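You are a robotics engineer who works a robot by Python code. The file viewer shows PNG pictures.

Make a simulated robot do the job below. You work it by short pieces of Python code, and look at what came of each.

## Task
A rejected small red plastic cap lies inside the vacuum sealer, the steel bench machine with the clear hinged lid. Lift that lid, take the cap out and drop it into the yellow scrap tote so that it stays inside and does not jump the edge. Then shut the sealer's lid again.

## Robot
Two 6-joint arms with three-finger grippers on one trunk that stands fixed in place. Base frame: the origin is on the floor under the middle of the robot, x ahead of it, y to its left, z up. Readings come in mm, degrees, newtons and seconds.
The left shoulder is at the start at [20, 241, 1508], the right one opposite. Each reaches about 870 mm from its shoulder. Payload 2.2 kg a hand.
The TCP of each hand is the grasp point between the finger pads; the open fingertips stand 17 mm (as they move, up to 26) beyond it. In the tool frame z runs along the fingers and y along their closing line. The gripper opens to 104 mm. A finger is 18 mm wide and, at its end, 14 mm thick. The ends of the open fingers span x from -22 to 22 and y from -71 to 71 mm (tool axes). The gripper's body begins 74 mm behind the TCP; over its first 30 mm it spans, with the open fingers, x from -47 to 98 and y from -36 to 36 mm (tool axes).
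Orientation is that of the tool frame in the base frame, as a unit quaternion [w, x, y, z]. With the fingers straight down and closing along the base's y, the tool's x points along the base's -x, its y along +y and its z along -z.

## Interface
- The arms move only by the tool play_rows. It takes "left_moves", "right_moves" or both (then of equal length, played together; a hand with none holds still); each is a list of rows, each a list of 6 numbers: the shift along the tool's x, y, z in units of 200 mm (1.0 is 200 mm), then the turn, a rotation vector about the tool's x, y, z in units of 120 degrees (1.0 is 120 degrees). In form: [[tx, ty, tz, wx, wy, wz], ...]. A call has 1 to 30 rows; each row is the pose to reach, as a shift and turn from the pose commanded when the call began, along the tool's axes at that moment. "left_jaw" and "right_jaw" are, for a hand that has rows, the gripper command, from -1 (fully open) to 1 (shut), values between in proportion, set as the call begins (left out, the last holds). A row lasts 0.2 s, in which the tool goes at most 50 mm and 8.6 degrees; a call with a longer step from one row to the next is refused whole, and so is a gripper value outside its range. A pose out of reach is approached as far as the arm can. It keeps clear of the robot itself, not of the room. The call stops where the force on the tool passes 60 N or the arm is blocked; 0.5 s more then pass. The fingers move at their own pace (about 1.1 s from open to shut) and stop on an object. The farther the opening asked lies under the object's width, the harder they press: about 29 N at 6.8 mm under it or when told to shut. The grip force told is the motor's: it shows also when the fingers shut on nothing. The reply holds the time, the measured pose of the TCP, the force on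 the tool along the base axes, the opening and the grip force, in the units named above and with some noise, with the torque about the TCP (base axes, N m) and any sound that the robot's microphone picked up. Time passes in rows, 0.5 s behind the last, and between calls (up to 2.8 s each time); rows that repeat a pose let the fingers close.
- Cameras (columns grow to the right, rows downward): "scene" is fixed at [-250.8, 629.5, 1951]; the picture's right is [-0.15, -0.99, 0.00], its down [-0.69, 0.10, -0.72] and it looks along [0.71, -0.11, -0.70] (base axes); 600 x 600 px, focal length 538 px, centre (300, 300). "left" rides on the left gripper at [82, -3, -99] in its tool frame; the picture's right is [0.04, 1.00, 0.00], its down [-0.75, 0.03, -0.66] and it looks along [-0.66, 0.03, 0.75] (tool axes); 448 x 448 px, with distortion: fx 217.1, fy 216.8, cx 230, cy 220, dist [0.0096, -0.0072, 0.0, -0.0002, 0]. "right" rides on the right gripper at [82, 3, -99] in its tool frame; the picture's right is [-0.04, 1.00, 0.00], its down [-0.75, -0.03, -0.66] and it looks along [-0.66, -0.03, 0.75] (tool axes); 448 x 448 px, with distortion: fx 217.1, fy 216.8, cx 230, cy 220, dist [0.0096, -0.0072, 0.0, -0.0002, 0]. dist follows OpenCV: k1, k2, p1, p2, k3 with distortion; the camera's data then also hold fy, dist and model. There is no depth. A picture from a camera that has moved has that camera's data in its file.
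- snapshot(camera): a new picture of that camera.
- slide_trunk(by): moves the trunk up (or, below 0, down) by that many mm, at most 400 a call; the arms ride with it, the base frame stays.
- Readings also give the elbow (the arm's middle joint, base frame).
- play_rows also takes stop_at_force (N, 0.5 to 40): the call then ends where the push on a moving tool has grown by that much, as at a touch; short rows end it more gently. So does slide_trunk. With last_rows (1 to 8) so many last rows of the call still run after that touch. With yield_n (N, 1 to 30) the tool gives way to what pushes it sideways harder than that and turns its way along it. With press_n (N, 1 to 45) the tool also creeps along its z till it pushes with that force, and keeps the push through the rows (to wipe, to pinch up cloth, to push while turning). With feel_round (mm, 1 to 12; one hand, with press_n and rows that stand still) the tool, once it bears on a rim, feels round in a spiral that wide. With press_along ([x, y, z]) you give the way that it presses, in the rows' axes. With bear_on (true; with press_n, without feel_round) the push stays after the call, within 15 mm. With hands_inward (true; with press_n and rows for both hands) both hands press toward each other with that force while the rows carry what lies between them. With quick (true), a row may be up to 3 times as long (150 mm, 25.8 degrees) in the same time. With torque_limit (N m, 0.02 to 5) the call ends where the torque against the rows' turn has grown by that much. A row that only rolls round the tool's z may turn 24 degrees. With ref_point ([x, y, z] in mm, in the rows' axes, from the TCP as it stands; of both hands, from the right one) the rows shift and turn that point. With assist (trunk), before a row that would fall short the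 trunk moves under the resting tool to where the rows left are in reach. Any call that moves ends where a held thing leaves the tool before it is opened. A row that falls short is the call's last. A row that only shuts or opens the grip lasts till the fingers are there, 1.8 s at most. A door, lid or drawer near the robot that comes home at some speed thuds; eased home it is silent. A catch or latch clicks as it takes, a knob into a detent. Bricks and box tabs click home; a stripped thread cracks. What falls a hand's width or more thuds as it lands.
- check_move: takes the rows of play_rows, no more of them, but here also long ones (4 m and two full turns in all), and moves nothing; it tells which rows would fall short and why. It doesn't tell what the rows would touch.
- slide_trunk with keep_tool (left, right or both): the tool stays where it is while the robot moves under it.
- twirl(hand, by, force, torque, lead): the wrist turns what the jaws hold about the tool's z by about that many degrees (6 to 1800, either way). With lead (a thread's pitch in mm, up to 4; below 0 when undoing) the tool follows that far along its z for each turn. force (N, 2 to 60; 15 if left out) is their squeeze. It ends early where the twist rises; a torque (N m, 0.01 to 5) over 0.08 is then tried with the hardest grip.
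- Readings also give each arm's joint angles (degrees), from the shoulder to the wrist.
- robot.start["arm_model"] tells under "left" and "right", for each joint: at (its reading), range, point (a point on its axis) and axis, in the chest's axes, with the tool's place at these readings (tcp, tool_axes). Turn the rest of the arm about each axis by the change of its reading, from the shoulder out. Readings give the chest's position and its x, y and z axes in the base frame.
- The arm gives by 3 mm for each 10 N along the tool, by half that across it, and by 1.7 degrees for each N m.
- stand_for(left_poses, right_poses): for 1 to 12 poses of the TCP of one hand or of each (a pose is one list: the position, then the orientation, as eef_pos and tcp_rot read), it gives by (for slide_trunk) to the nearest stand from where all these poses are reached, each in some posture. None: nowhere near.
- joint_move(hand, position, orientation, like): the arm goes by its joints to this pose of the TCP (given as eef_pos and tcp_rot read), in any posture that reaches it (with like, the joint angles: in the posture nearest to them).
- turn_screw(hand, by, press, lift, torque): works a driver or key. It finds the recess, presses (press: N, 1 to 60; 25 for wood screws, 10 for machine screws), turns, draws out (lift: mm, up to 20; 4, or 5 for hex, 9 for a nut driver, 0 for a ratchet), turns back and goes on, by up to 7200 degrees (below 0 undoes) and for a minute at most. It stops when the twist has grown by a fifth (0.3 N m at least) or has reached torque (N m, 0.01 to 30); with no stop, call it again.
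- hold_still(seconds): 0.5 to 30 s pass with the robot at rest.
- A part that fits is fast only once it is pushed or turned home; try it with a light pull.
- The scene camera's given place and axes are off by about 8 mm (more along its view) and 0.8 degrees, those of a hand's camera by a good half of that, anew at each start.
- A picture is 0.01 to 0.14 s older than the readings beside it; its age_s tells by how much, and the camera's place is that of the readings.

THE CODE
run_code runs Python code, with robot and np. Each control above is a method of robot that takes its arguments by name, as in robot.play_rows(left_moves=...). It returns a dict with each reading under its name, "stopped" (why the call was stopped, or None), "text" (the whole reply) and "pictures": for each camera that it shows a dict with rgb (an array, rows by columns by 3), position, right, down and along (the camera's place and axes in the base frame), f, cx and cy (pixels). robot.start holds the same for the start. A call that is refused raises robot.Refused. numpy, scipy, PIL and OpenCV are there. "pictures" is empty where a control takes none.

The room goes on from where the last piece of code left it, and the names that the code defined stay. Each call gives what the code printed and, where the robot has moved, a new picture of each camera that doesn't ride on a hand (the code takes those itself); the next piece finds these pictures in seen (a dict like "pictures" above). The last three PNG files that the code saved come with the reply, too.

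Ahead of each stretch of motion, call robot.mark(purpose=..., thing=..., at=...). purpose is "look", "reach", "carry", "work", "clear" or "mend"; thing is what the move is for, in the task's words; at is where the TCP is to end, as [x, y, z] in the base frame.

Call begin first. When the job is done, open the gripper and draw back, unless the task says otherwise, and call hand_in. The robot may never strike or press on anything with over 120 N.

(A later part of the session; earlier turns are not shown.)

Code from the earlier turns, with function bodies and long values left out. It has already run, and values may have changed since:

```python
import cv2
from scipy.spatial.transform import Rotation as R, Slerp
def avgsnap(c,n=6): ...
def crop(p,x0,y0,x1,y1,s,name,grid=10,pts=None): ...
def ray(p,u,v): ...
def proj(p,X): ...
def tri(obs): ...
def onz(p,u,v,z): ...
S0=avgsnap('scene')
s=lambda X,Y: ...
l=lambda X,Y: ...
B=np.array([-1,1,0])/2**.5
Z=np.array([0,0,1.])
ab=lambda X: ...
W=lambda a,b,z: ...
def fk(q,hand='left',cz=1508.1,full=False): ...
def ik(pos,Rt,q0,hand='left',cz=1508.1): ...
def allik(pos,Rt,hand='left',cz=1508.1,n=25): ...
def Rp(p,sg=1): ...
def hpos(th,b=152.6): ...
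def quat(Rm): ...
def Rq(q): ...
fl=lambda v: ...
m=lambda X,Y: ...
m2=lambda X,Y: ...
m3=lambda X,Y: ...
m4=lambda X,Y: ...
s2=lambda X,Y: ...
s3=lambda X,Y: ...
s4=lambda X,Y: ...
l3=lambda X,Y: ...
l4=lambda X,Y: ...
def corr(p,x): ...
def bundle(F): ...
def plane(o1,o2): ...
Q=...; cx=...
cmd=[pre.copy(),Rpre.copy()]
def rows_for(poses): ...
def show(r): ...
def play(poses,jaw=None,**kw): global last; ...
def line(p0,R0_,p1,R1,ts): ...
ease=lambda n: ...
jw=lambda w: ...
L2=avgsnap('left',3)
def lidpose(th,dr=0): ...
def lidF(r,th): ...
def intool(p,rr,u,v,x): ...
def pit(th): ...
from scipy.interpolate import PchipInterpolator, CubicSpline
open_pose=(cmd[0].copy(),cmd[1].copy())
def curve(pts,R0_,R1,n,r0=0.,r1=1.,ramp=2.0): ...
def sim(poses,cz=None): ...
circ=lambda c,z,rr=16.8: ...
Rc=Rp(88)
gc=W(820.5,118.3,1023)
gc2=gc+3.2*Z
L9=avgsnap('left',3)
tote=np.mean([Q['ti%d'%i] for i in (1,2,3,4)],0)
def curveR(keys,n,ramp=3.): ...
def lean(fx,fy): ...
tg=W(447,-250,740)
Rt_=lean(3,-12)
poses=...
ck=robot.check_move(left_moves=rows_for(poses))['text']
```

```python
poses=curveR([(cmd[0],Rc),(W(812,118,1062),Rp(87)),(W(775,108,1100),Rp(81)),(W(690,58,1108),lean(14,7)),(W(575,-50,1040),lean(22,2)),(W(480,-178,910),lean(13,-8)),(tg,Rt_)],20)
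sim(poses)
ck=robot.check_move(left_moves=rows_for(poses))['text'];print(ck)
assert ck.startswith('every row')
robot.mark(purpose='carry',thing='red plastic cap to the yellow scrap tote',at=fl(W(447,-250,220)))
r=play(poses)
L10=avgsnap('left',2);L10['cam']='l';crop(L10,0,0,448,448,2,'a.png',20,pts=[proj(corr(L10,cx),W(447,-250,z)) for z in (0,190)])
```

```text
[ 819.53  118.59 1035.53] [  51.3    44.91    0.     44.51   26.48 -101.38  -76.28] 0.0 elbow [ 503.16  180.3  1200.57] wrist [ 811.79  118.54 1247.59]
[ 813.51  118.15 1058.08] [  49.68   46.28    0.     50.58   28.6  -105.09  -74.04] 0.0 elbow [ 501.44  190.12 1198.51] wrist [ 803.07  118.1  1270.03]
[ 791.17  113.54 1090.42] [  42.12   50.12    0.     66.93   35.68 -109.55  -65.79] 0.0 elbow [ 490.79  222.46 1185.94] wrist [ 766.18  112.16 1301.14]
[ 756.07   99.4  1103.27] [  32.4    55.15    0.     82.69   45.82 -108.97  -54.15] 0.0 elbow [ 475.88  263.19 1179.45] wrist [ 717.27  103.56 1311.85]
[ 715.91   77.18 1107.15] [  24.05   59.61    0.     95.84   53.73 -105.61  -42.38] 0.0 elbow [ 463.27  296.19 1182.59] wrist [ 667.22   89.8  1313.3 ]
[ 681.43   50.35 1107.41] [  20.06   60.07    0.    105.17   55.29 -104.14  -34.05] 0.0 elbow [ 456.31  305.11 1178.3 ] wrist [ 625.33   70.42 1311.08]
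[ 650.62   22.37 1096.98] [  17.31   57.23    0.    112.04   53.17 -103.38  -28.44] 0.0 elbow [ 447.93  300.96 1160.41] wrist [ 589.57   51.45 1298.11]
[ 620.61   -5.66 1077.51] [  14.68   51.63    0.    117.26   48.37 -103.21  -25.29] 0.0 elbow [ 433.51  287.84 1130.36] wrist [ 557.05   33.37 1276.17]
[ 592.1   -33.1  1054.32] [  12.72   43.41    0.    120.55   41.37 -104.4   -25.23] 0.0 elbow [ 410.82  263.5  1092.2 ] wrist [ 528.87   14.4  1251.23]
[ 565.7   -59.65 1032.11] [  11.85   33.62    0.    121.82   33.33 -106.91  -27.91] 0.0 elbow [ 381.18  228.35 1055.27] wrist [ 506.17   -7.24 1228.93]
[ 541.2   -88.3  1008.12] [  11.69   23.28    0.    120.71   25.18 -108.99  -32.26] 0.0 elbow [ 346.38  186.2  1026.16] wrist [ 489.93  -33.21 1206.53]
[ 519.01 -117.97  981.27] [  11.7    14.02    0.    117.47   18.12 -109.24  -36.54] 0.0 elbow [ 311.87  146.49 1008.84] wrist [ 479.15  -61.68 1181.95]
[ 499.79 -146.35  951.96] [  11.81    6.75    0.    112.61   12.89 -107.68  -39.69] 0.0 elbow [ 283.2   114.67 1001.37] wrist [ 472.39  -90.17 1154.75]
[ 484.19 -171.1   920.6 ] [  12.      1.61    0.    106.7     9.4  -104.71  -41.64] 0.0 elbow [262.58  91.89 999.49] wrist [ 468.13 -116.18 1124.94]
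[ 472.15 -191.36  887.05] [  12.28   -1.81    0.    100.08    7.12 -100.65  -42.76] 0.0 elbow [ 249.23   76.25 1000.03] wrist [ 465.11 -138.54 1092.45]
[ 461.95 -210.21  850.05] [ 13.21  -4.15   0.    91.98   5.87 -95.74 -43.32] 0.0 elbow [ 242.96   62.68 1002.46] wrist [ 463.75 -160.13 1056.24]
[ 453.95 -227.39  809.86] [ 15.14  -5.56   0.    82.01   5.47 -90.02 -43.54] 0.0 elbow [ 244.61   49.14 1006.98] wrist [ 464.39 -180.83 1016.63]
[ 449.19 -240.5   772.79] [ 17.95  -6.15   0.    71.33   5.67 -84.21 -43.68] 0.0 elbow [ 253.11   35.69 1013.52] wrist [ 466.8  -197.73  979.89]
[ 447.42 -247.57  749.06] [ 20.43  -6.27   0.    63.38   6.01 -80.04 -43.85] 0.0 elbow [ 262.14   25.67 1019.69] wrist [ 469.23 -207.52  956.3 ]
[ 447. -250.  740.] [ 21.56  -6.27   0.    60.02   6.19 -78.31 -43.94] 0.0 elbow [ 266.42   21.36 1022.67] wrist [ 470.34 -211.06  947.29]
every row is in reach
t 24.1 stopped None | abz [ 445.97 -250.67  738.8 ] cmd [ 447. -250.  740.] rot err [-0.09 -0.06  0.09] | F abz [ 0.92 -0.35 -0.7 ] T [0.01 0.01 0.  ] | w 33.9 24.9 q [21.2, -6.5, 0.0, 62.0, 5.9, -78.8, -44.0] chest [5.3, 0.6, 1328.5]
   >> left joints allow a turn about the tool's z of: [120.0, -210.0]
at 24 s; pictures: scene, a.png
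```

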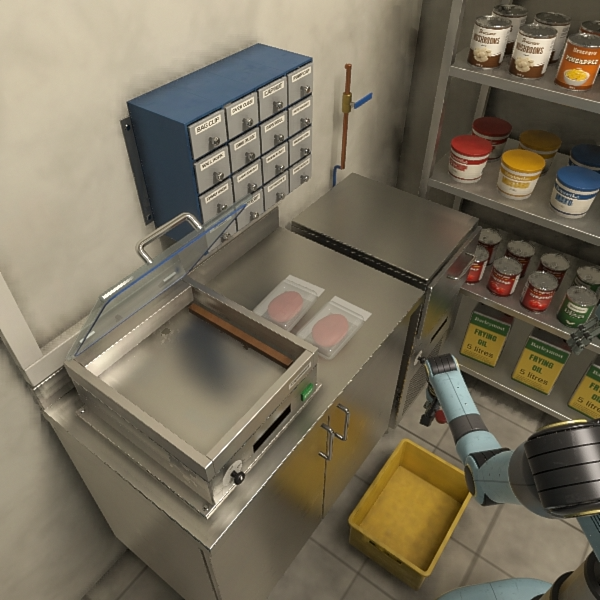

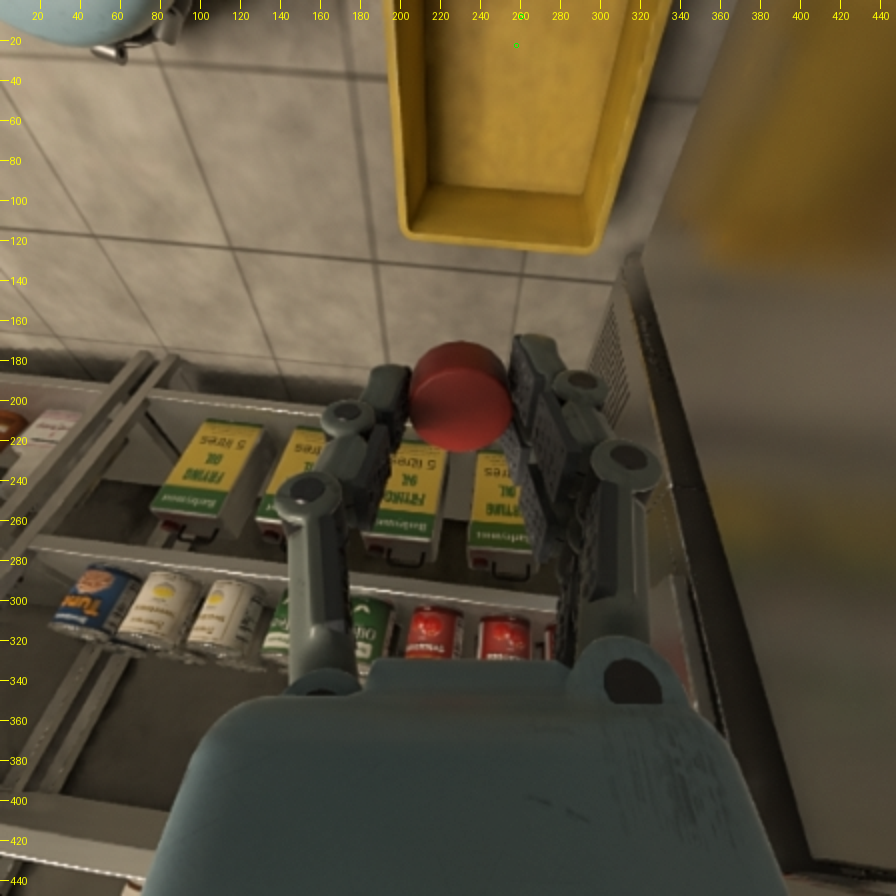

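```python
Rh=np.c_[[0,0,-1],[0,1,0],[1,0,0]].astype(float)
for z in [1100,900,700]:
    print(z,[(x,robot.stand_for(left_poses=[[x,300,z]+quat(Rh)])['text'][:12]) for x in [850,900,950,1000,1100,1200]])
```

```text
1100 [(850, 'by: -400.0'), (900, 'by: -400.0'), (950, 'by: None'), (1000, 'by: None'), (1100, 'by: None'), (1200, 'by: None')]
900 [(850, 'by: -500.0'), (900, 'by: -500.0'), (950, 'by: -500.0'), (1000, 'by: None'), (1100, 'by: None'), (1200, 'by: None')]
700 [(850, 'by: -500.0'), (900, 'by: -500.0'), (950, 'by: -500.0'), (1000, 'by: None'), (1100, 'by: None'), (1200, 'by: None')]
at 24 s; pictures: scene
```

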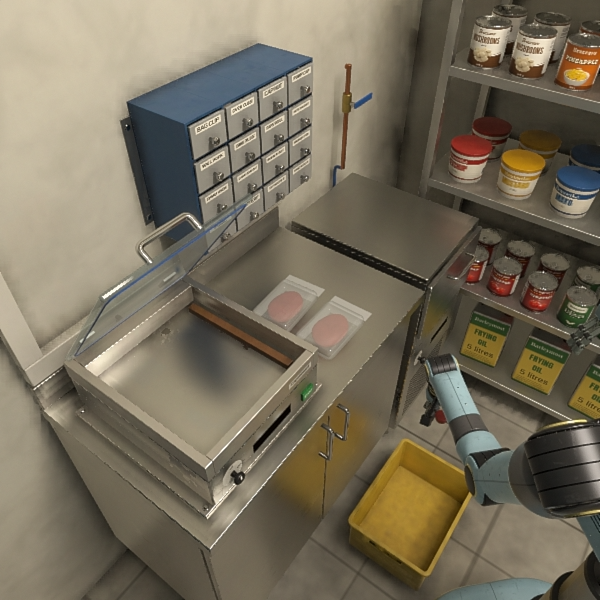

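```python
robot.mark(purpose='carry',thing='red plastic cap to the yellow scrap tote',at=fl(W(447,-250,230)))
r=robot.slide_trunk(by=-400);last=r;cmd[0]=cmd[0]-400*Z;show(r);print(r['text'])
for z in [260,240,225,210,195]:
  for b_ in [-250,-235]:
    ps=line(cmd[0],cmd[1],W(442,b_,z),lean(8,-10),ease(6))
    print(z,b_,robot.check_move(left_moves=rows_for(ps))['text'][:150])
```

```text
t 30.0 stopped None | abz [ 444.98 -249.68  341.2 ] cmd [ 447. -250.  340.] rot err [ 0.06 -0.    0.07] | F abz [ 0.28 -0.28 -0.8 ] T [-0.02  0.01 -0.02] | w 33.9 25.0 q [24.0, -8.0, 0.0, 82.0, 4.0, -85.1, -44.6] chest [80.6, 0.3, 928.5]
   >> the right hand was carried 58.0 mm aside
time_s: 30.0
left_eef_pos: [491.2, 138.1, 341.2]
left_tcp_rot: [0.064, 0.381, 0.918, -0.087]
left_ft_force: [0.4, 0.0, -0.8]
left_wrist_torque: [-0.02, -0.01, -0.02]
left_width: 33.9
left_finger_force: 25.0
left_joint angles: [24.0, -8.0, 0.0, 82.0, 4.0, -85.1, -44.6]
left_elbow: [165.0, 193.8, 588.8]
right_eef_pos: [458.3, -240.9, 408.5]
right_tcp_rot: [-0.14, 0.0, 0.99, 0.0]
right_ft_force: [-0.1, 0.7, 0.4]
right_wrist_torque: [-0.03, -0.01, -0.01]
right_width: 103.9
right_finger_force: 0.0
right_joint angles: [29.7, 0.0, 0.0, 87.1, 0.0, -115.2, 0.1]
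right_elbow: [200.1, -242.1, 593.2]
trunk travel left (down, up): [-120.0, 622.0]
chest position: [80.6, 0.3, 928.5]
chest axes: [[0.9522, 0.0, -0.3054], [0.0, 1.0, 0.0], [0.3054, 0.0, 0.9522]]
the right hand was carried 58.0 mm aside
260 -250 every row is in reach
260 -235 every row is in reach
240 -250 every row is in reach
240 -235 every row is in reach
225 -250 every row is in reach
225 -235 every row is in reach
210 -250 every row is in reach
210 -235 every row is in reach
195 -250 every row is in reach
195 -235 every row is in reach
at 30 s; pictures: scene
```

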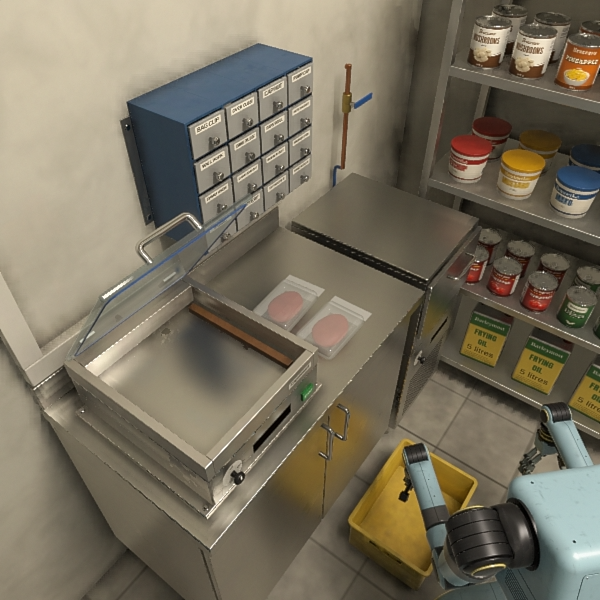

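```python
dp=W(443,-250,190)
ps=line(cmd[0],cmd[1],dp,lean(8,-10),ease(6))
ck=robot.check_move(left_moves=rows_for(ps))['text'];print(ck);assert ck.startswith('every row')
robot.mark(purpose='carry',thing='red plastic cap to the yellow scrap tote',at=fl(dp))
r=play(ps)
if not r['stopped'] and np.linalg.norm(np.array(r['left_eef_pos'])-dp)<15:
    robot.mark(purpose='clear',thing='red plastic cap',at=fl(dp))
    r=play([(cmd[0],cmd[1])]*2,jaw=jw(62))
L11=avgsnap('left',2);L11['cam']='l';crop(L11,0,0,448,448,2,'a.png',20)
```

```text
every row is in reach
t 31.7 stopped None | abz [ 442.08 -251.45  188.5 ] cmd [ 443. -250.  190.] rot err [ 0.03  0.07 -0.18] | F abz [0.49 0.21 0.  ] T [-0.04 -0.01  0.01] | w 33.9 25.0 q [33.2, -6.5, 0.0, 39.8, 5.0, -47.2, -46.7] chest [80.6, 0.3, 928.5]
   >> left joints allow a turn about the tool's z of: [120.0, -220.0]
t 32.6 stopped None | abz [ 442.3  -251.66  188.6 ] cmd [ 443. -250.  190.] rot err [ 0.03  0.07 -0.18] | F abz [0.42 0.14 0.4 ] T [ 0.01 -0.01  0.01] | w 61.5 0.1 q [33.3, -6.5, 0.0, 39.7, 5.0, -47.2, -46.6] chest [80.6, 0.3, 928.5]
   >> left joints allow a turn about the tool's z of: [120.0, -220.0]
   >> heard: thud
at 33 s; pictures: scene, a.png
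```

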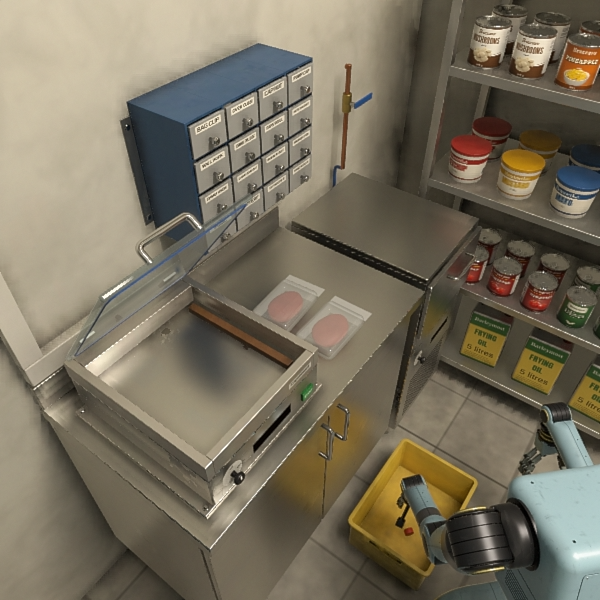

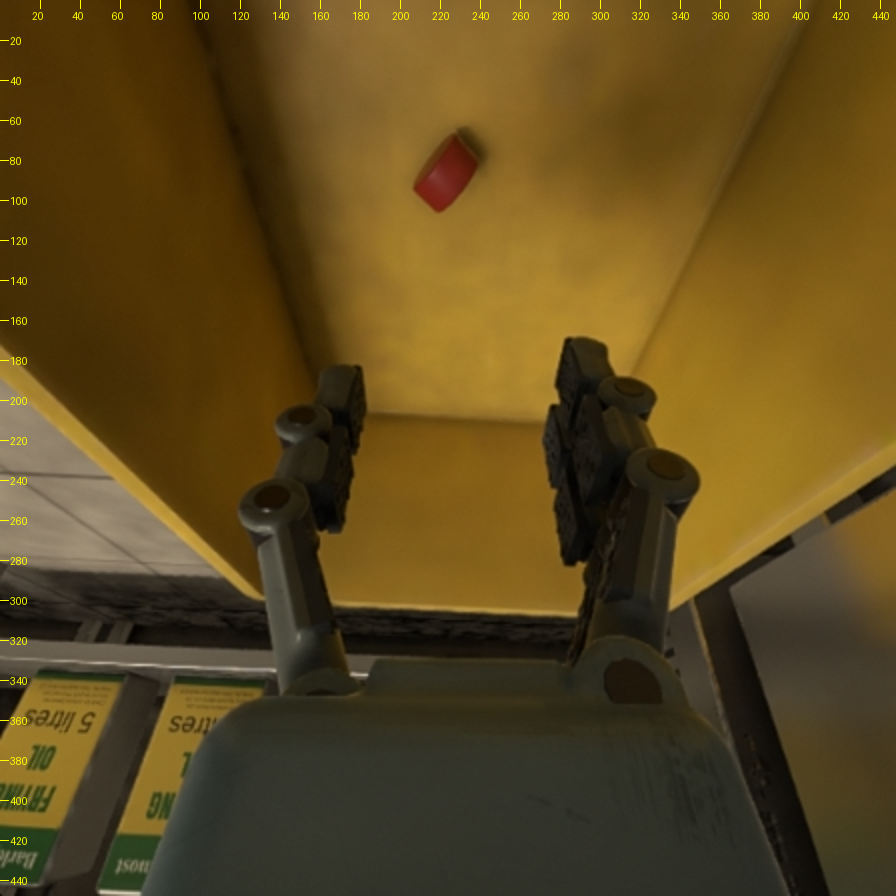

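```python
up=W(465,-180,470)
ps=curveR([(cmd[0],cmd[1]),(W(445,-243,270),lean(11,-9)),(up,lean(16,-5))],9,ramp=2.5)
ck=robot.check_move(left_moves=rows_for(ps))['text'];print(ck);assert ck.startswith('every row')
robot.mark(purpose='reach',thing="handle of the sealer's lid",at=fl(open_pose[0]))
r=play(ps,jaw=jw(33))
assert not r['stopped']
for by in [400,180]:
    r=robot.slide_trunk(by=by);last=r;cmd[0]=cmd[0]+by*Z;show(r)
    if r['stopped']: break
print(r['text'])
S12=avgsnap('scene');S12['cam']='s';crop(S12,50,180,330,480,4,'b.png',20)
```

```text
left hand would fall short: row 4, 5, 6, 7, 8, 9 (row 4: the arm would meet the robot's body; short by 8.0 mm and 0.0 degrees; another posture of the arm reaches the last pose; with assist the robot looks for a place from which the rows are in reach)
Traceback (most recent call last):
  File "code29", line 4, in <module>
    ck=robot.check_move(left_moves=rows_for(ps))['text'];print(ck);assert ck.startswith('every row')
                                                                          ~~~~~~~~~~~~~^^^^^^^^^^^^^
AssertionError
at 33 s; pictures: scene
```

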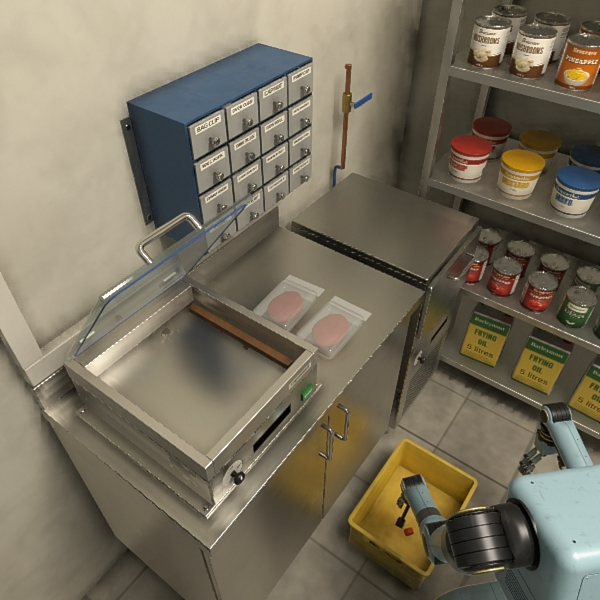

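```python
for mid,lm,up,lu in [(W(452,-232,270),(7,-11),W(490,-160,440),(10,-9)),(W(450,-238,270),(6,-11),W(480,-190,400),(6,-11)),(W(445,-250,270),(5,-11),W(447,-250,340),(3,-12))]:
    ps=curveR([(cmd[0],cmd[1]),(mid,lean(*lm)),(up,lean(*lu))],8,ramp=2.5)
    ck=robot.check_move(left_moves=rows_for(ps))['text'];print(ck)
    if ck.startswith('every row'): break
assert ck.startswith('every row')
robot.mark(purpose='reach',thing="handle of the sealer's lid",at=fl(open_pose[0]))
r=play(ps,jaw=jw(33))
assert not r['stopped']
for by in [400,180]:
    r=robot.slide_trunk(by=by);last=r;cmd[0]=cmd[0]+by*Z;show(r)
    if r['stopped']: break
print(r['text'])
S12=avgsnap('scene');S12['cam']='s';crop(S12,50,180,330,480,4,'b.png',20)
```

```text
every row is in reach
t 34.7 stopped None | abz [ 489.6 -160.8  440.8] cmd [ 490. -160.  440.] rot err [ 0.01 -0.2  -0.14] | F abz [0.21 0.21 0.1 ] T [0.   0.   0.01] | w 32.9 0.0 q [14.7, 5.5, 0.0, 110.9, 14.6, -97.2, -40.9] chest [80.6, 0.3, 928.5]
   >> left joints allow a turn about the tool's z of: [130.0, -210.0]
t 40.1 stopped None | abz [ 489.32 -159.95  841.1 ] cmd [ 490. -160.  840.] rot err [ 0.06 -0.1  -0.14] | F abz [-0.35 -0.07  0.3 ] T [-0.02 -0.04  0.04] | w 32.9 0.0 q [10.0, 4.3, 0.0, 95.7, 13.4, -94.6, -42.9] chest [5.2, 0.8, 1328.8]
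t 42.8 stopped None | abz [ 490.45 -160.65 1020.7 ] cmd [ 490. -160. 1020.] rot err [ 0.06 -0.1  -0.14] | F abz [ 0.28 -0.    0.  ] T [-0.01 -0.01  0.01] | w 32.9 0.0 q [9.8, 4.3, 0.0, 95.0, 13.4, -94.4, -43.0] chest [-0.3, 0.0, 1507.5]
time_s: 42.8
left_eef_pos: [460.4, 233.2, 1020.7]
left_tcp_rot: [0.111, 0.379, 0.918, -0.04]
left_ft_force: [0.2, 0.2, 0.0]
left_wrist_torque: [0.0, -0.01, 0.01]
left_width: 32.9
left_finger_force: 0.0
left_joint angles: [9.8, 4.3, 0.0, 95.0, 13.4, -94.4, -43.0]
left_elbow: [109.8, 265.1, 1177.5]
right_eef_pos: [458.6, -241.8, 986.5]
right_tcp_rot: [-0.14, 0.0, 0.99, 0.0]
right_ft_force: [-0.3, 0.1, -0.2]
right_wrist_torque: [0.0, -0.05, -0.01]
right_width: 103.9
right_finger_force: 0.1
right_joint angles: [26.3, 0.0, 0.0, 65.3, 0.0, -107.7, 0.1]
right_elbow: [201.9, -239.2, 1214.1]
trunk travel left (down, up): [-700.0, 42.0]
chest position: [-0.3, 0.0, 1507.5]
chest axes: [[1.0, 0.0, -0.001], [0.0, 1.0, 0.0], [0.001, 0.0, 1.0]]
at 43 s; pictures: scene, b.png
```

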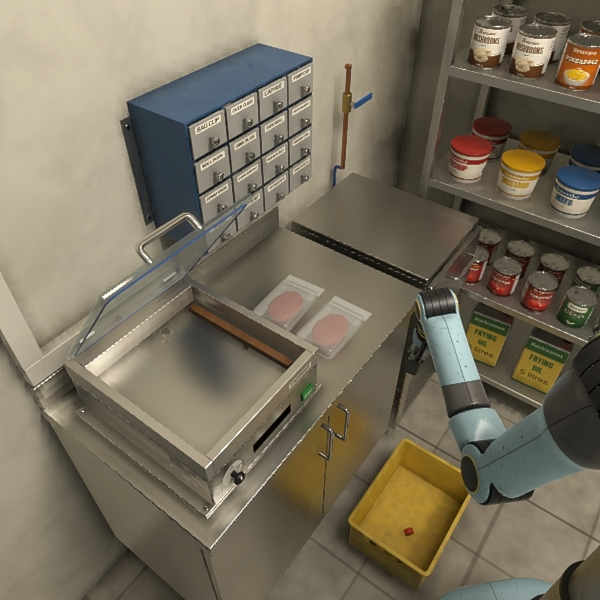

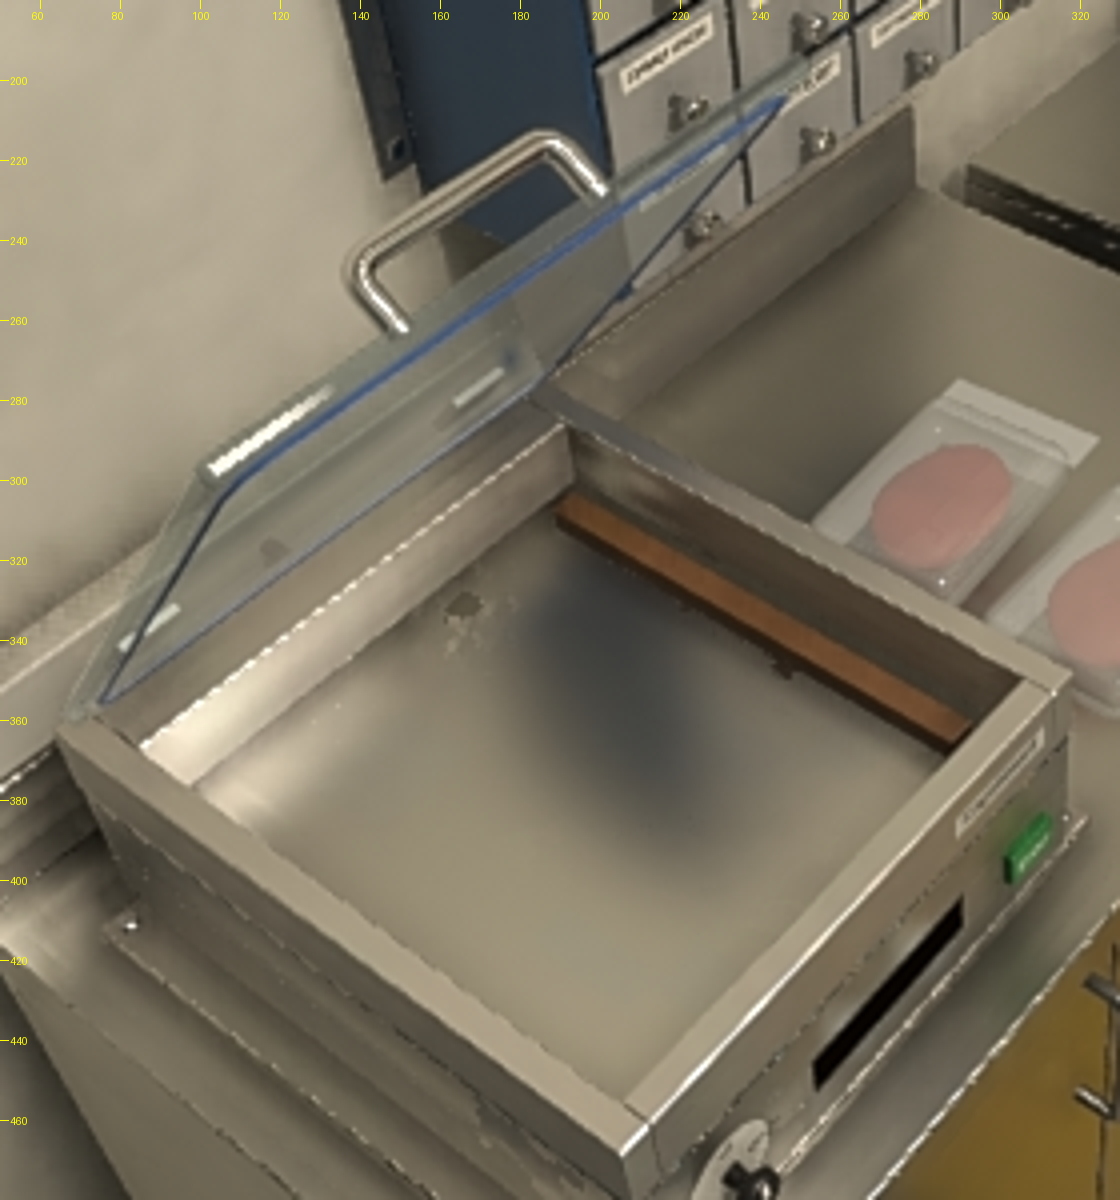

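```python
def curveV(keys,steps_in,vmax,steps_out):
    pts=np.array([k[0] for k in keys]);s_=np.r_[0,np.cumsum(np.linalg.norm(np.diff(pts,axis=0),axis=1))];Lt=s_[-1]
    R0_=keys[0][1];rv=np.array([R.from_matrix(k[1]@R0_.T).as_rotvec() for k in keys])
    sp=PchipInterpolator(s_,pts);sr=PchipInterpolator(s_,rv)
    rem=Lt-sum(steps_in)-sum(steps_out);n=int(np.ceil(rem/vmax));ts=np.minimum(np.cumsum(list(steps_in)+[rem/n]*n+list(steps_out)),Lt)
    return [(sp(t),R.from_rotvec(sr(t)).as_matrix()@R0_) for t in ts]
p0,Ro=open_pose;z0=Ro[:,2];pg=p0-1.0*z0
ps=curveV([(cmd[0],cmd[1]),(W(640,-10,1200),lean(21,7)),(W(775,115,1390),lean(19,16)),(W(845,153,1440),Rp(67)),(p0-48*z0+W(-2,0,0),Ro),(p0-28*z0,Ro),(pg,Ro)],[12,28,42],46,[40,32,24,18,15,14,13,10,5])
print(len(ps));sim(ps)
ck=robot.check_move(left_moves=rows_for(ps))['text'];print(ck);assert ck.startswith('every row')
robot.mark(purpose='reach',thing="handle of the sealer's lid",at=fl(pg))
r=play(ps)
L13=avgsnap('left',2);L13['cam']='l';crop(L13,100,40,360,340,3,'a.png',20)
if not r['stopped'] and np.linalg.norm(r['left_ft_force'])<3 and np.linalg.norm(np.array(r['left_eef_pos'])-pg)<4:
    r=play([(pg,Ro)],jaw=1)
    L14=avgsnap('left',2);crop(L14,100,40,360,340,3,'b.png',20)
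```

```text
23
[ 496.75 -153.25 1027.34] [  9.69   5.39   0.    96.2   13.58 -94.91 -42.93] 0.0 elbow [ 268.93  117.46 1176.14] wrist [ 489.98 -104.15 1233.68]
[ 512.41 -137.59 1044.64] [  9.22   8.44   0.    99.55  14.76 -95.95 -42.25] 0.0 elbow [ 279.58  132.46 1177.61] wrist [ 496.25  -88.93 1250.55]
[ 535.64 -114.36 1070.98] [  8.81  13.62   0.   103.85  17.2  -97.14 -40.83] 0.0 elbow [ 298.78  156.27 1182.87] wrist [ 506.18  -66.59 1275.62]
[ 559.5   -90.5  1098.91] [  8.73  19.76   0.   107.41  20.61 -97.92 -38.89] 0.0 elbow [ 322.23  182.62 1193.19] wrist [ 517.47  -44.09 1301.66]
[ 583.02  -66.98 1127.32] [  8.98  26.58   0.   109.99  24.83 -98.22 -36.6 ] 0.0 elbow [ 347.97  210.   1209.41] wrist [ 530.04  -22.55 1327.94]
[ 606.2   -43.8  1156.22] [  9.54  33.9    0.   111.55  29.72 -98.07 -34.28] 0.0 elbow [ 374.24  237.28 1231.96] wrist [ 544.13   -2.14 1354.81]
[ 629.03  -20.97 1185.57] [ 10.49  41.39   0.   112.02  35.06 -97.64 -32.35] 0.0 elbow [ 399.03  262.68 1260.19] wrist [ 560.01   16.97 1382.61]
[ 651.43    1.36 1215.66] [ 11.98  48.51   0.   111.38  40.41 -97.3  -31.36] 0.0 elbow [ 420.45  283.92 1291.71] wrist [ 577.47   34.5  1411.77]
[ 673.13   22.53 1247.69] [ 14.11  54.74   0.   110.    45.04 -97.39 -31.53] 0.0 elbow [ 437.42  299.69 1323.07] wrist [ 594.65   50.29 1442.88]
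[ 694.53   42.86 1280.83] [ 17.05  59.68   0.   107.77  48.61 -98.13 -33.12] 0.0 elbow [ 450.23  309.55 1351.12] wrist [ 611.98   65.09 1475.05]
[ 716.12   62.83 1313.94] [ 21.07  62.92   0.   104.51  50.68 -99.78 -36.37] 0.0 elbow [ 460.12  312.84 1372.98] wrist [ 630.25   79.8  1507.25]
[ 738.39   82.91 1345.89] [  26.38   64.22    0.    100.05   50.8  -102.39  -41.38] 0.0 elbow [ 468.94  308.92 1387.64] wrist [ 650.26   95.3  1538.52]
[ 761.84  103.58 1375.53] [  33.01   63.77    0.     94.19   48.69 -105.54  -48.09] 0.0 elbow [ 478.41  297.75 1397.21] wrist [ 672.81  112.45 1567.94]
[ 787.89  124.81 1403.51] [  41.73   61.44    0.     86.2    43.42 -109.04  -56.96] 0.0 elbow [ 490.67  276.43 1405.67] wrist [ 699.81  131.05 1596.47]
[ 817.92  141.71 1430.  ] [  53.72   56.5     0.     74.99   32.39 -112.09  -68.5 ] 0.0 elbow [ 507.31  238.22 1420.34] wrist [ 732.74  144.18 1624.34]
[ 843.7   152.52 1439.97] [  62.26   53.09    0.     64.66   23.46 -110.64  -76.63] 0.0 elbow [ 517.28  211.57 1438.88] wrist [ 760.66  152.55 1635.25]
[ 867.08  157.   1436.03] [  68.53   50.52    0.     54.66   17.1  -106.47  -81.82] 0.0 elbow [ 523.    192.42 1456.35] wrist [ 785.9   156.64 1632.08]
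[ 885.02  157.85 1428.68] [  73.71   48.6     0.     45.62   12.41 -101.85  -85.05] 0.0 elbow [ 526.33  178.53 1473.47] wrist [ 805.24  157.73 1625.31]
[ 894.78  158.05 1420.21] [ 76.09  47.77   0.    40.45  10.33 -98.52 -86.36] 0.0 elbow [ 527.4   172.73 1482.01] wrist [ 815.25  158.   1616.94]
[ 900.77  158.   1406.59] [ 76.08  47.52   0.    37.82  10.14 -95.89 -86.64] 0.0 elbow [ 527.44  171.28 1481.7 ] wrist [ 821.23  157.95 1603.32]
[ 905.95  158.   1394.67] [ 76.37  47.25   0.    35.14   9.78 -93.42 -86.98] 0.0 elbow [ 527.58  169.57 1482.58] wrist [ 826.42  157.95 1591.4 ]
[ 909.6   158.   1385.35] [ 76.62  47.04   0.    33.02   9.5  -91.49 -87.23] 0.0 elbow [ 527.68  168.27 1483.39] wrist [ 830.07  157.95 1582.08]
[ 911.29  158.   1380.63] [ 76.74  46.94   0.    31.97   9.37 -90.53 -87.36] 0.0 elbow [ 527.73  167.64 1483.79] wrist [ 831.76  157.95 1577.36]
every row is in reach
t 47.9 stopped None | abz [ 912.03  158.25 1381.6 ] cmd [ 911.29  158.   1380.63] rot err [0.12 0.14 0.32] | F abz [-0.35  0.07  0.  ] T [-0.01  0.04  0.  ] | w 32.9 0.0 q [76.5, 47.1, 0.0, 32.5, 9.5, -91.0, -87.4] chest [-0.5, 0.2, 1507.6]
   >> left joints allow a turn about the tool's z of: [80.0, -260.0]
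t 49.2 stopped None | abz [ 911.6   157.54 1378.6 ] cmd [ 911.29  158.   1380.63] rot err [0.2  0.35 0.36] | F abz [ 0.28 -0.42 -0.7 ] T [ 0.05 -0.02 -0.08] | w 2.8 24.7 q [75.9, 47.1, 0.0, 33.4, 9.9, -91.4, -87.4] chest [2.4, 1.6, 1507.8]
   >> left joints allow a turn about the tool's z of: [80.0, -260.0]
at 49 s; pictures: scene, a.png, b.png
```

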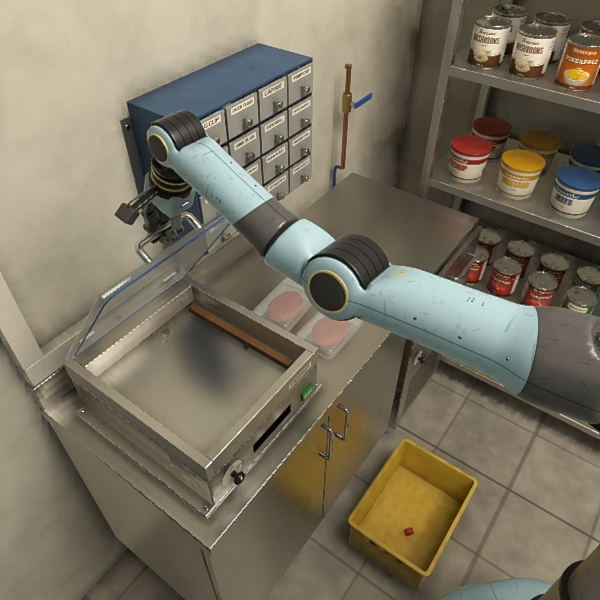

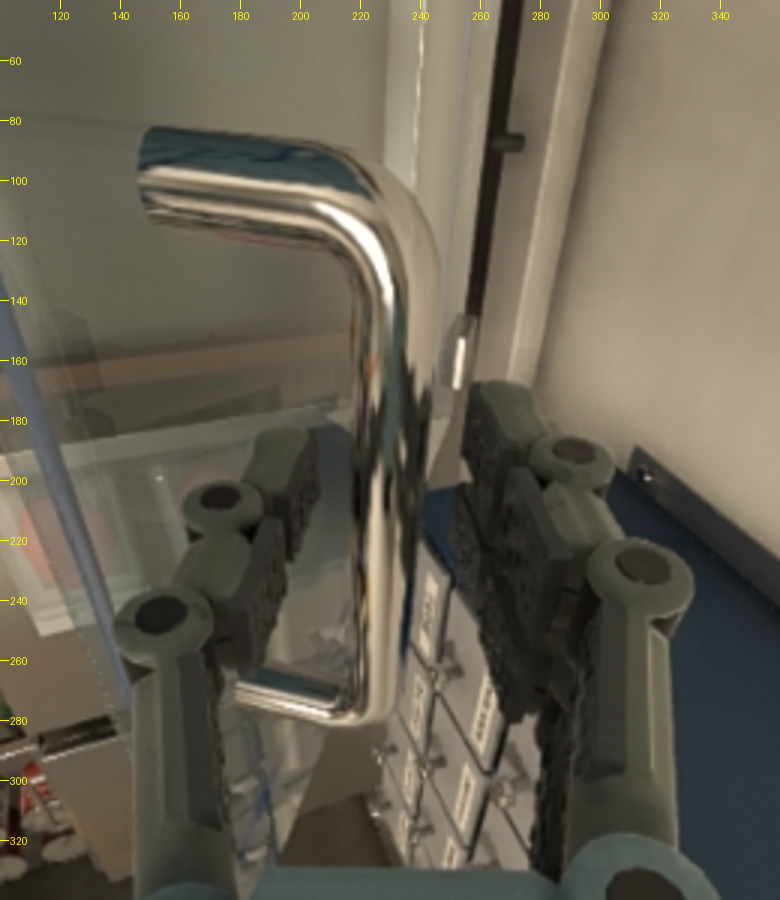

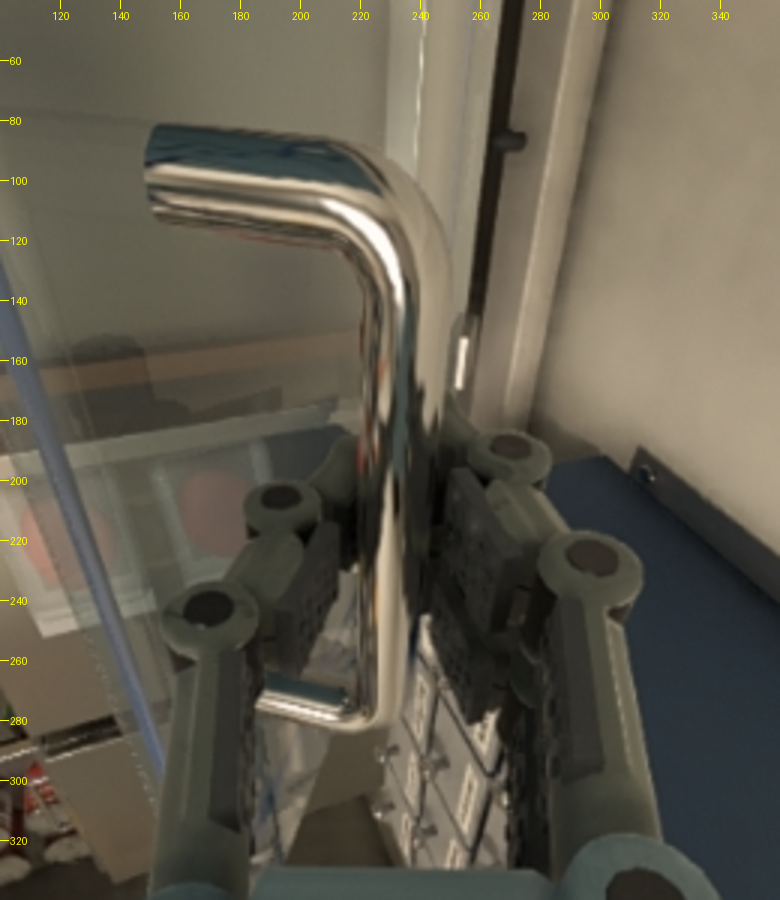

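```python
r14=r;L14['cam']='l'
def onb(p,u,v,b):
    o,d=ray(corr(p,cx),u,v);return o+d*(b-o@B)/(d@B)
for nm,p,u,v in [('closed',L2,212.5,243),('open',L13,180.5,270),('gripped',L14,187.5,273)]:
    print(nm,ab(onb(p,u,v,99.5)))
cS=corr(S12,cx)
print('footR',[ab(tri([(cS,50+603/4,180+193/4),(corr(L13,cx),180.5,270)])[0])],'footL',ab(tri([(cS,50+402/4,180+329/4),(corr(L13,cx),149,98)])[0]))
def barat(pl):
    M=np.array([n for n,_ in pl]+[B*10]);y=np.array([d for _,d in pl]+[1580]);return np.linalg.lstsq(M,y,rcond=None)[0]
bo=barat([plane((S12,50+380/4,180+238/4),(S12,50+520/4,180+148/4)),plane((L13,231.7,150),(L13,226.3,250))]);print('bar open',ab(bo),'in tool',Ro.T@(bo-pg))
```

```text
closed [ 727.56   99.5  1068.53]
open [ 878.72   99.5  1361.62]
gripped [ 882.58   99.5  1364.81]
footR [array([ 878.95,   99.33, 1362.76])] footL [ 877.72  220.8  1366.7 ]
bar open [ 905.62  158.   1389.23] in tool [  0.    -2.04 -10.1 ]
at 49 s; pictures: none, as the robot has not moved
```

```python
H=np.array([1100,1064.5]);h0=np.array([727,1103.8])
pit2=PchipInterpolator([-2,0,30,54],[74,74,66,68])
def lidpose2(th):
    Rm=Rp(float(pit2(th)));return (hpos(th,158)+(6.5+1.0*th/53)*Rm[:,2],Rm)
print(ab(lidpose2(53.3)[0]),ab(pg))
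ps=[lidpose2(t) for t in [52,49,45,40.5,36,31.5,27,22.5,18,13.5,9.5,6.3,4,2.4,1.3,0.6,0.1,-0.25]]
ck=robot.check_move(left_moves=rows_for(ps))['text'];print(ck);assert ck.startswith('every row')
assert np.linalg.norm(lidpose2(53.3)[0]-pg)<3
robot.mark(purpose='work',thing="lid of the vacuum sealer",at=fl(ps[-1][0]))
r=play(ps);lidF(r,0)
L15=avgsnap('left',3);L15['cam']='l';crop(L15,100,40,360,340,3,'a.png',20,pts=[proj(corr(L15,cx),Q[k]) for k in ['footL','footR']])
S15=avgsnap('scene');crop(S15,50,260,330,540,4,'b.png',20)
```

```text
[ 911.43  158.   1380.1 ] [ 911.29  158.   1380.63]
every row is in reach
t 53.3 stopped None | abz [ 729.95  158.46 1097.7 ] cmd [ 728.62  158.   1095.93] rot err [-0.12 -0.13 -0.28] | F abz [7.5  0.42 0.1 ] T [0.05 0.06 0.03] | w 0.1 23.5 q [-0.8, 59.8, 0.0, 85.6, 49.0, -74.7, -46.9] chest [2.4, 1.7, 1507.8]
   >> left joints allow a turn about the tool's z of: [120.0, -220.0]
radial out -7.4 tangential opening 0.9 [ 0.1  -0.    0.99]
at 53 s; pictures: scene, a.png, b.png
```

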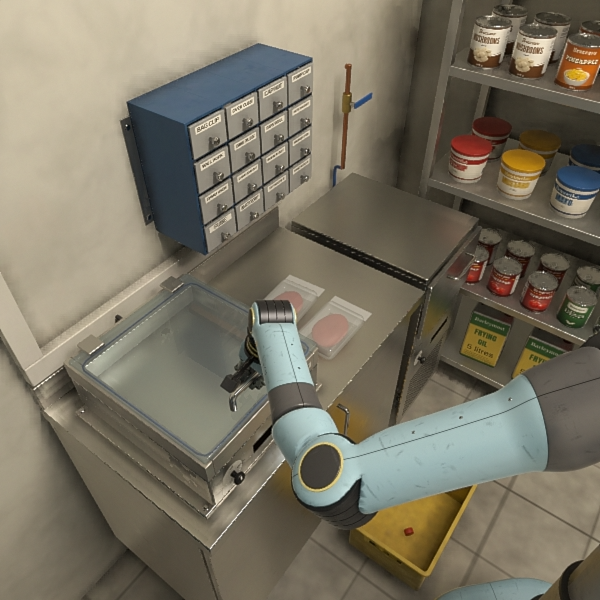

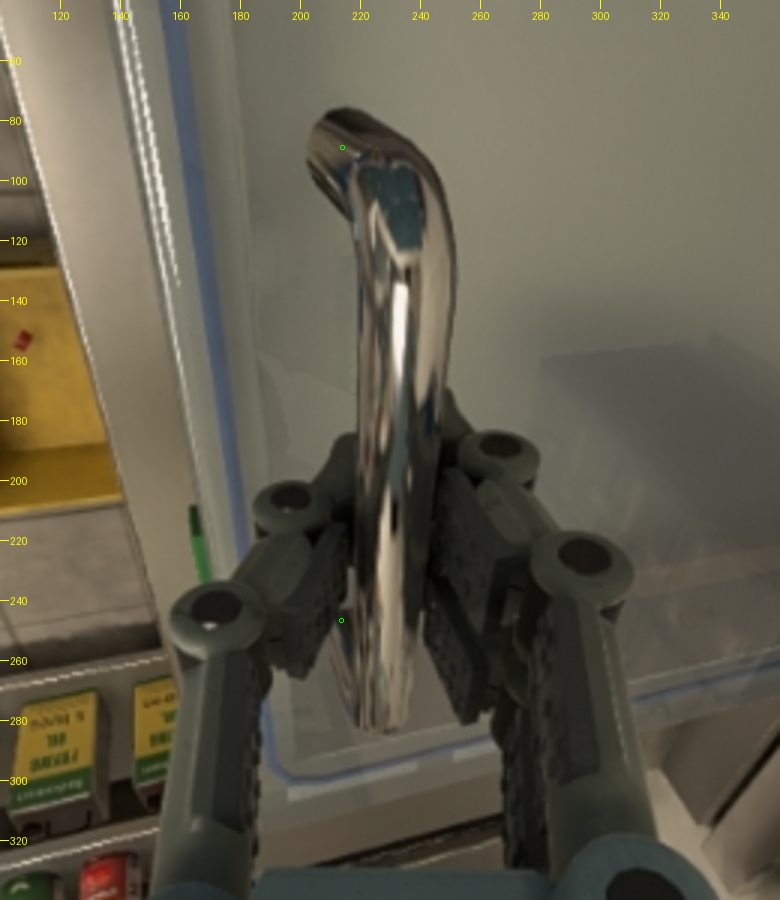

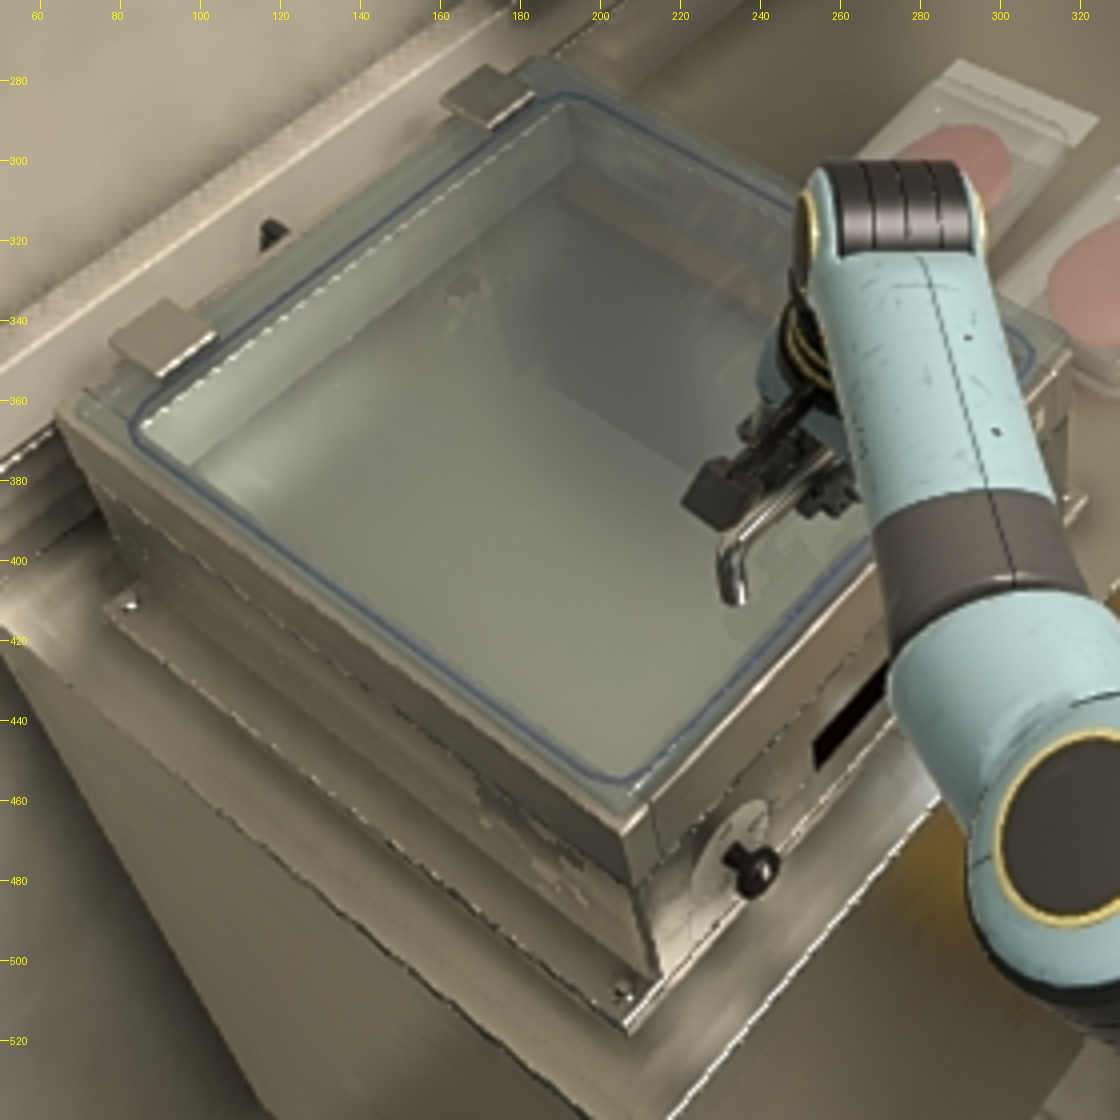

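```python
pc=cmd[0].copy()
robot.mark(purpose='work',thing="lid of the vacuum sealer",at=fl(pc+W(1,0,-5)))
r=play([(pc+W(1,0,-d),cmd[1]) for d in [2,3.5,4.8,6]],stop_at_force=6)
def lidshift(S):
    out=[]
    for (x0,y0,x1,y1) in [(185,440,222,459),(226,398,240,416)]:
        a_=cv2.resize(S0['rgb'][y0:y1,x0:x1],None,fx=10,fy=10,interpolation=cv2.INTER_CUBIC);b_=cv2.resize(S['rgb'][y0-3:y1+3,x0-3:x1+3],None,fx=10,fy=10,interpolation=cv2.INTER_CUBIC)
        mm=cv2.minMaxLoc(cv2.matchTemplate(b_,a_,cv2.TM_CCOEFF_NORMED));out.append((np.array(mm[3])/10-3,round(mm[1],2)))
    return out
S16=avgsnap('scene');print(lidshift(S15),lidshift(S16));crop(S16,50,260,330,540,4,'b.png',20)
```

```text
t 54.2 stopped None | abz [ 729.24  158.32 1093.8 ] cmd [ 729.62  158.   1089.93] rot err [-0.38 -0.17 -0.13] | F abz [ 5.94 -0.57  4.4 ] T [ 0.08  0.04 -0.02] | w 0.1 23.4 q [-0.6, 59.2, 0.0, 85.0, 48.4, -74.5, -47.5] chest [1.4, 0.1, 1506.8]
   >> left joints allow a turn about the tool's z of: [120.0, -220.0]
[(array([ 0. , -0.4]), 0.77), (array([-0.2, -1.4]), 0.64)] [(array([0.1, 0. ]), 0.86), (array([0., 0.]), 1.0)]
at 54 s; pictures: scene, b.png
```

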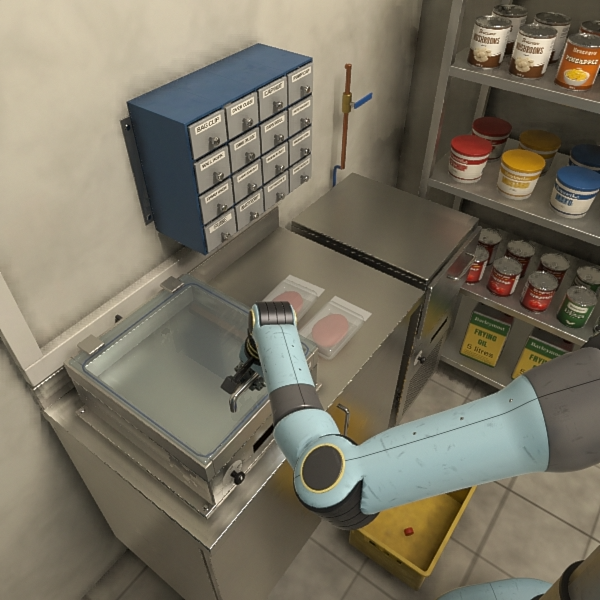

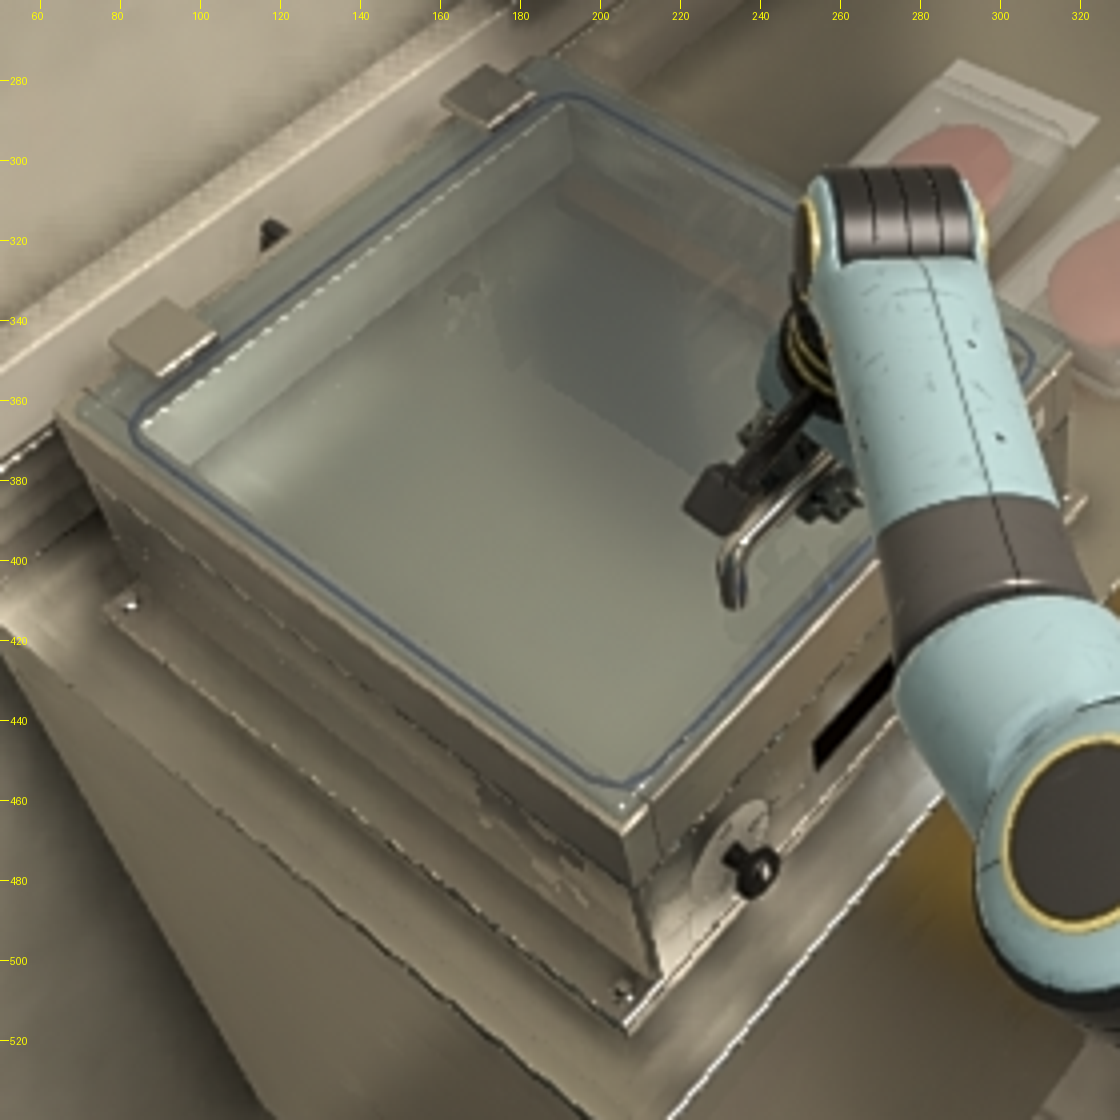

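```python
pc=cmd[0].copy();Rr=cmd[1].copy();z0=Rr[:,2];end=W(665,60,1250)
ps=[(pc-d*z0+W(min(1,d/6),0,0),Rr) for d in [3,5.5,8.5,14,26,46,68]]
ps2=line(ps[-1][0],Rr,end,Rr,ease(6))
ck=robot.check_move(left_moves=rows_for(ps+ps2))['text'];print(ck);assert ck.startswith('every row')
robot.mark(purpose='clear',thing="handle of the sealer's lid",at=fl(end))
r=play(ps,jaw=jw(32))
if not r['stopped']: r=play(ps2,jaw=-1)
S17=avgsnap('scene');print(lidshift(S17));crop(S17,50,260,500,600,3,'b.png',20)
L17=avgsnap('left',3);L17['cam']='l';crop(L17,0,0,448,448,2,'a.png',20,pts=[proj(corr(L17,cx),Q[k]) for k in ['footL','footR']])
```

```text
every row is in reach
t 56.7 stopped None | abz [ 711.49  157.97 1155.5 ] cmd [ 711.88  158.   1155.29] rot err [0.22 0.06 0.01] | F abz [-1.06  0.49  0.4 ] T [-0.03 -0.   -0.02] | w 32.0 0.1 q [-8.9, 74.0, 0.0, 95.1, 60.6, -72.6, -37.2] chest [1.0, 0.1, 1506.7]
   >> left joints allow a turn about the tool's z of: [130.0, -210.0]
t 58.4 stopped None | abz [ 663.97   60.67 1250.5 ] cmd [ 665.   60. 1250.] rot err [0.   0.13 0.17] | F abz [0. 0. 0.] T [-0.01  0.01  0.02] | w 104.2 0.1 q [14.8, 57.9, 0.0, 108.7, 49.0, -106.0, -32.8] chest [0.6, 0.5, 1507.5]
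   >> left joints allow a turn about the tool's z of: [140.0, -200.0]
[(array([0.1, 0. ]), 0.87), (array([0., 0.]), 1.0)]
at 58 s; pictures: scene, b.png, a.png
```

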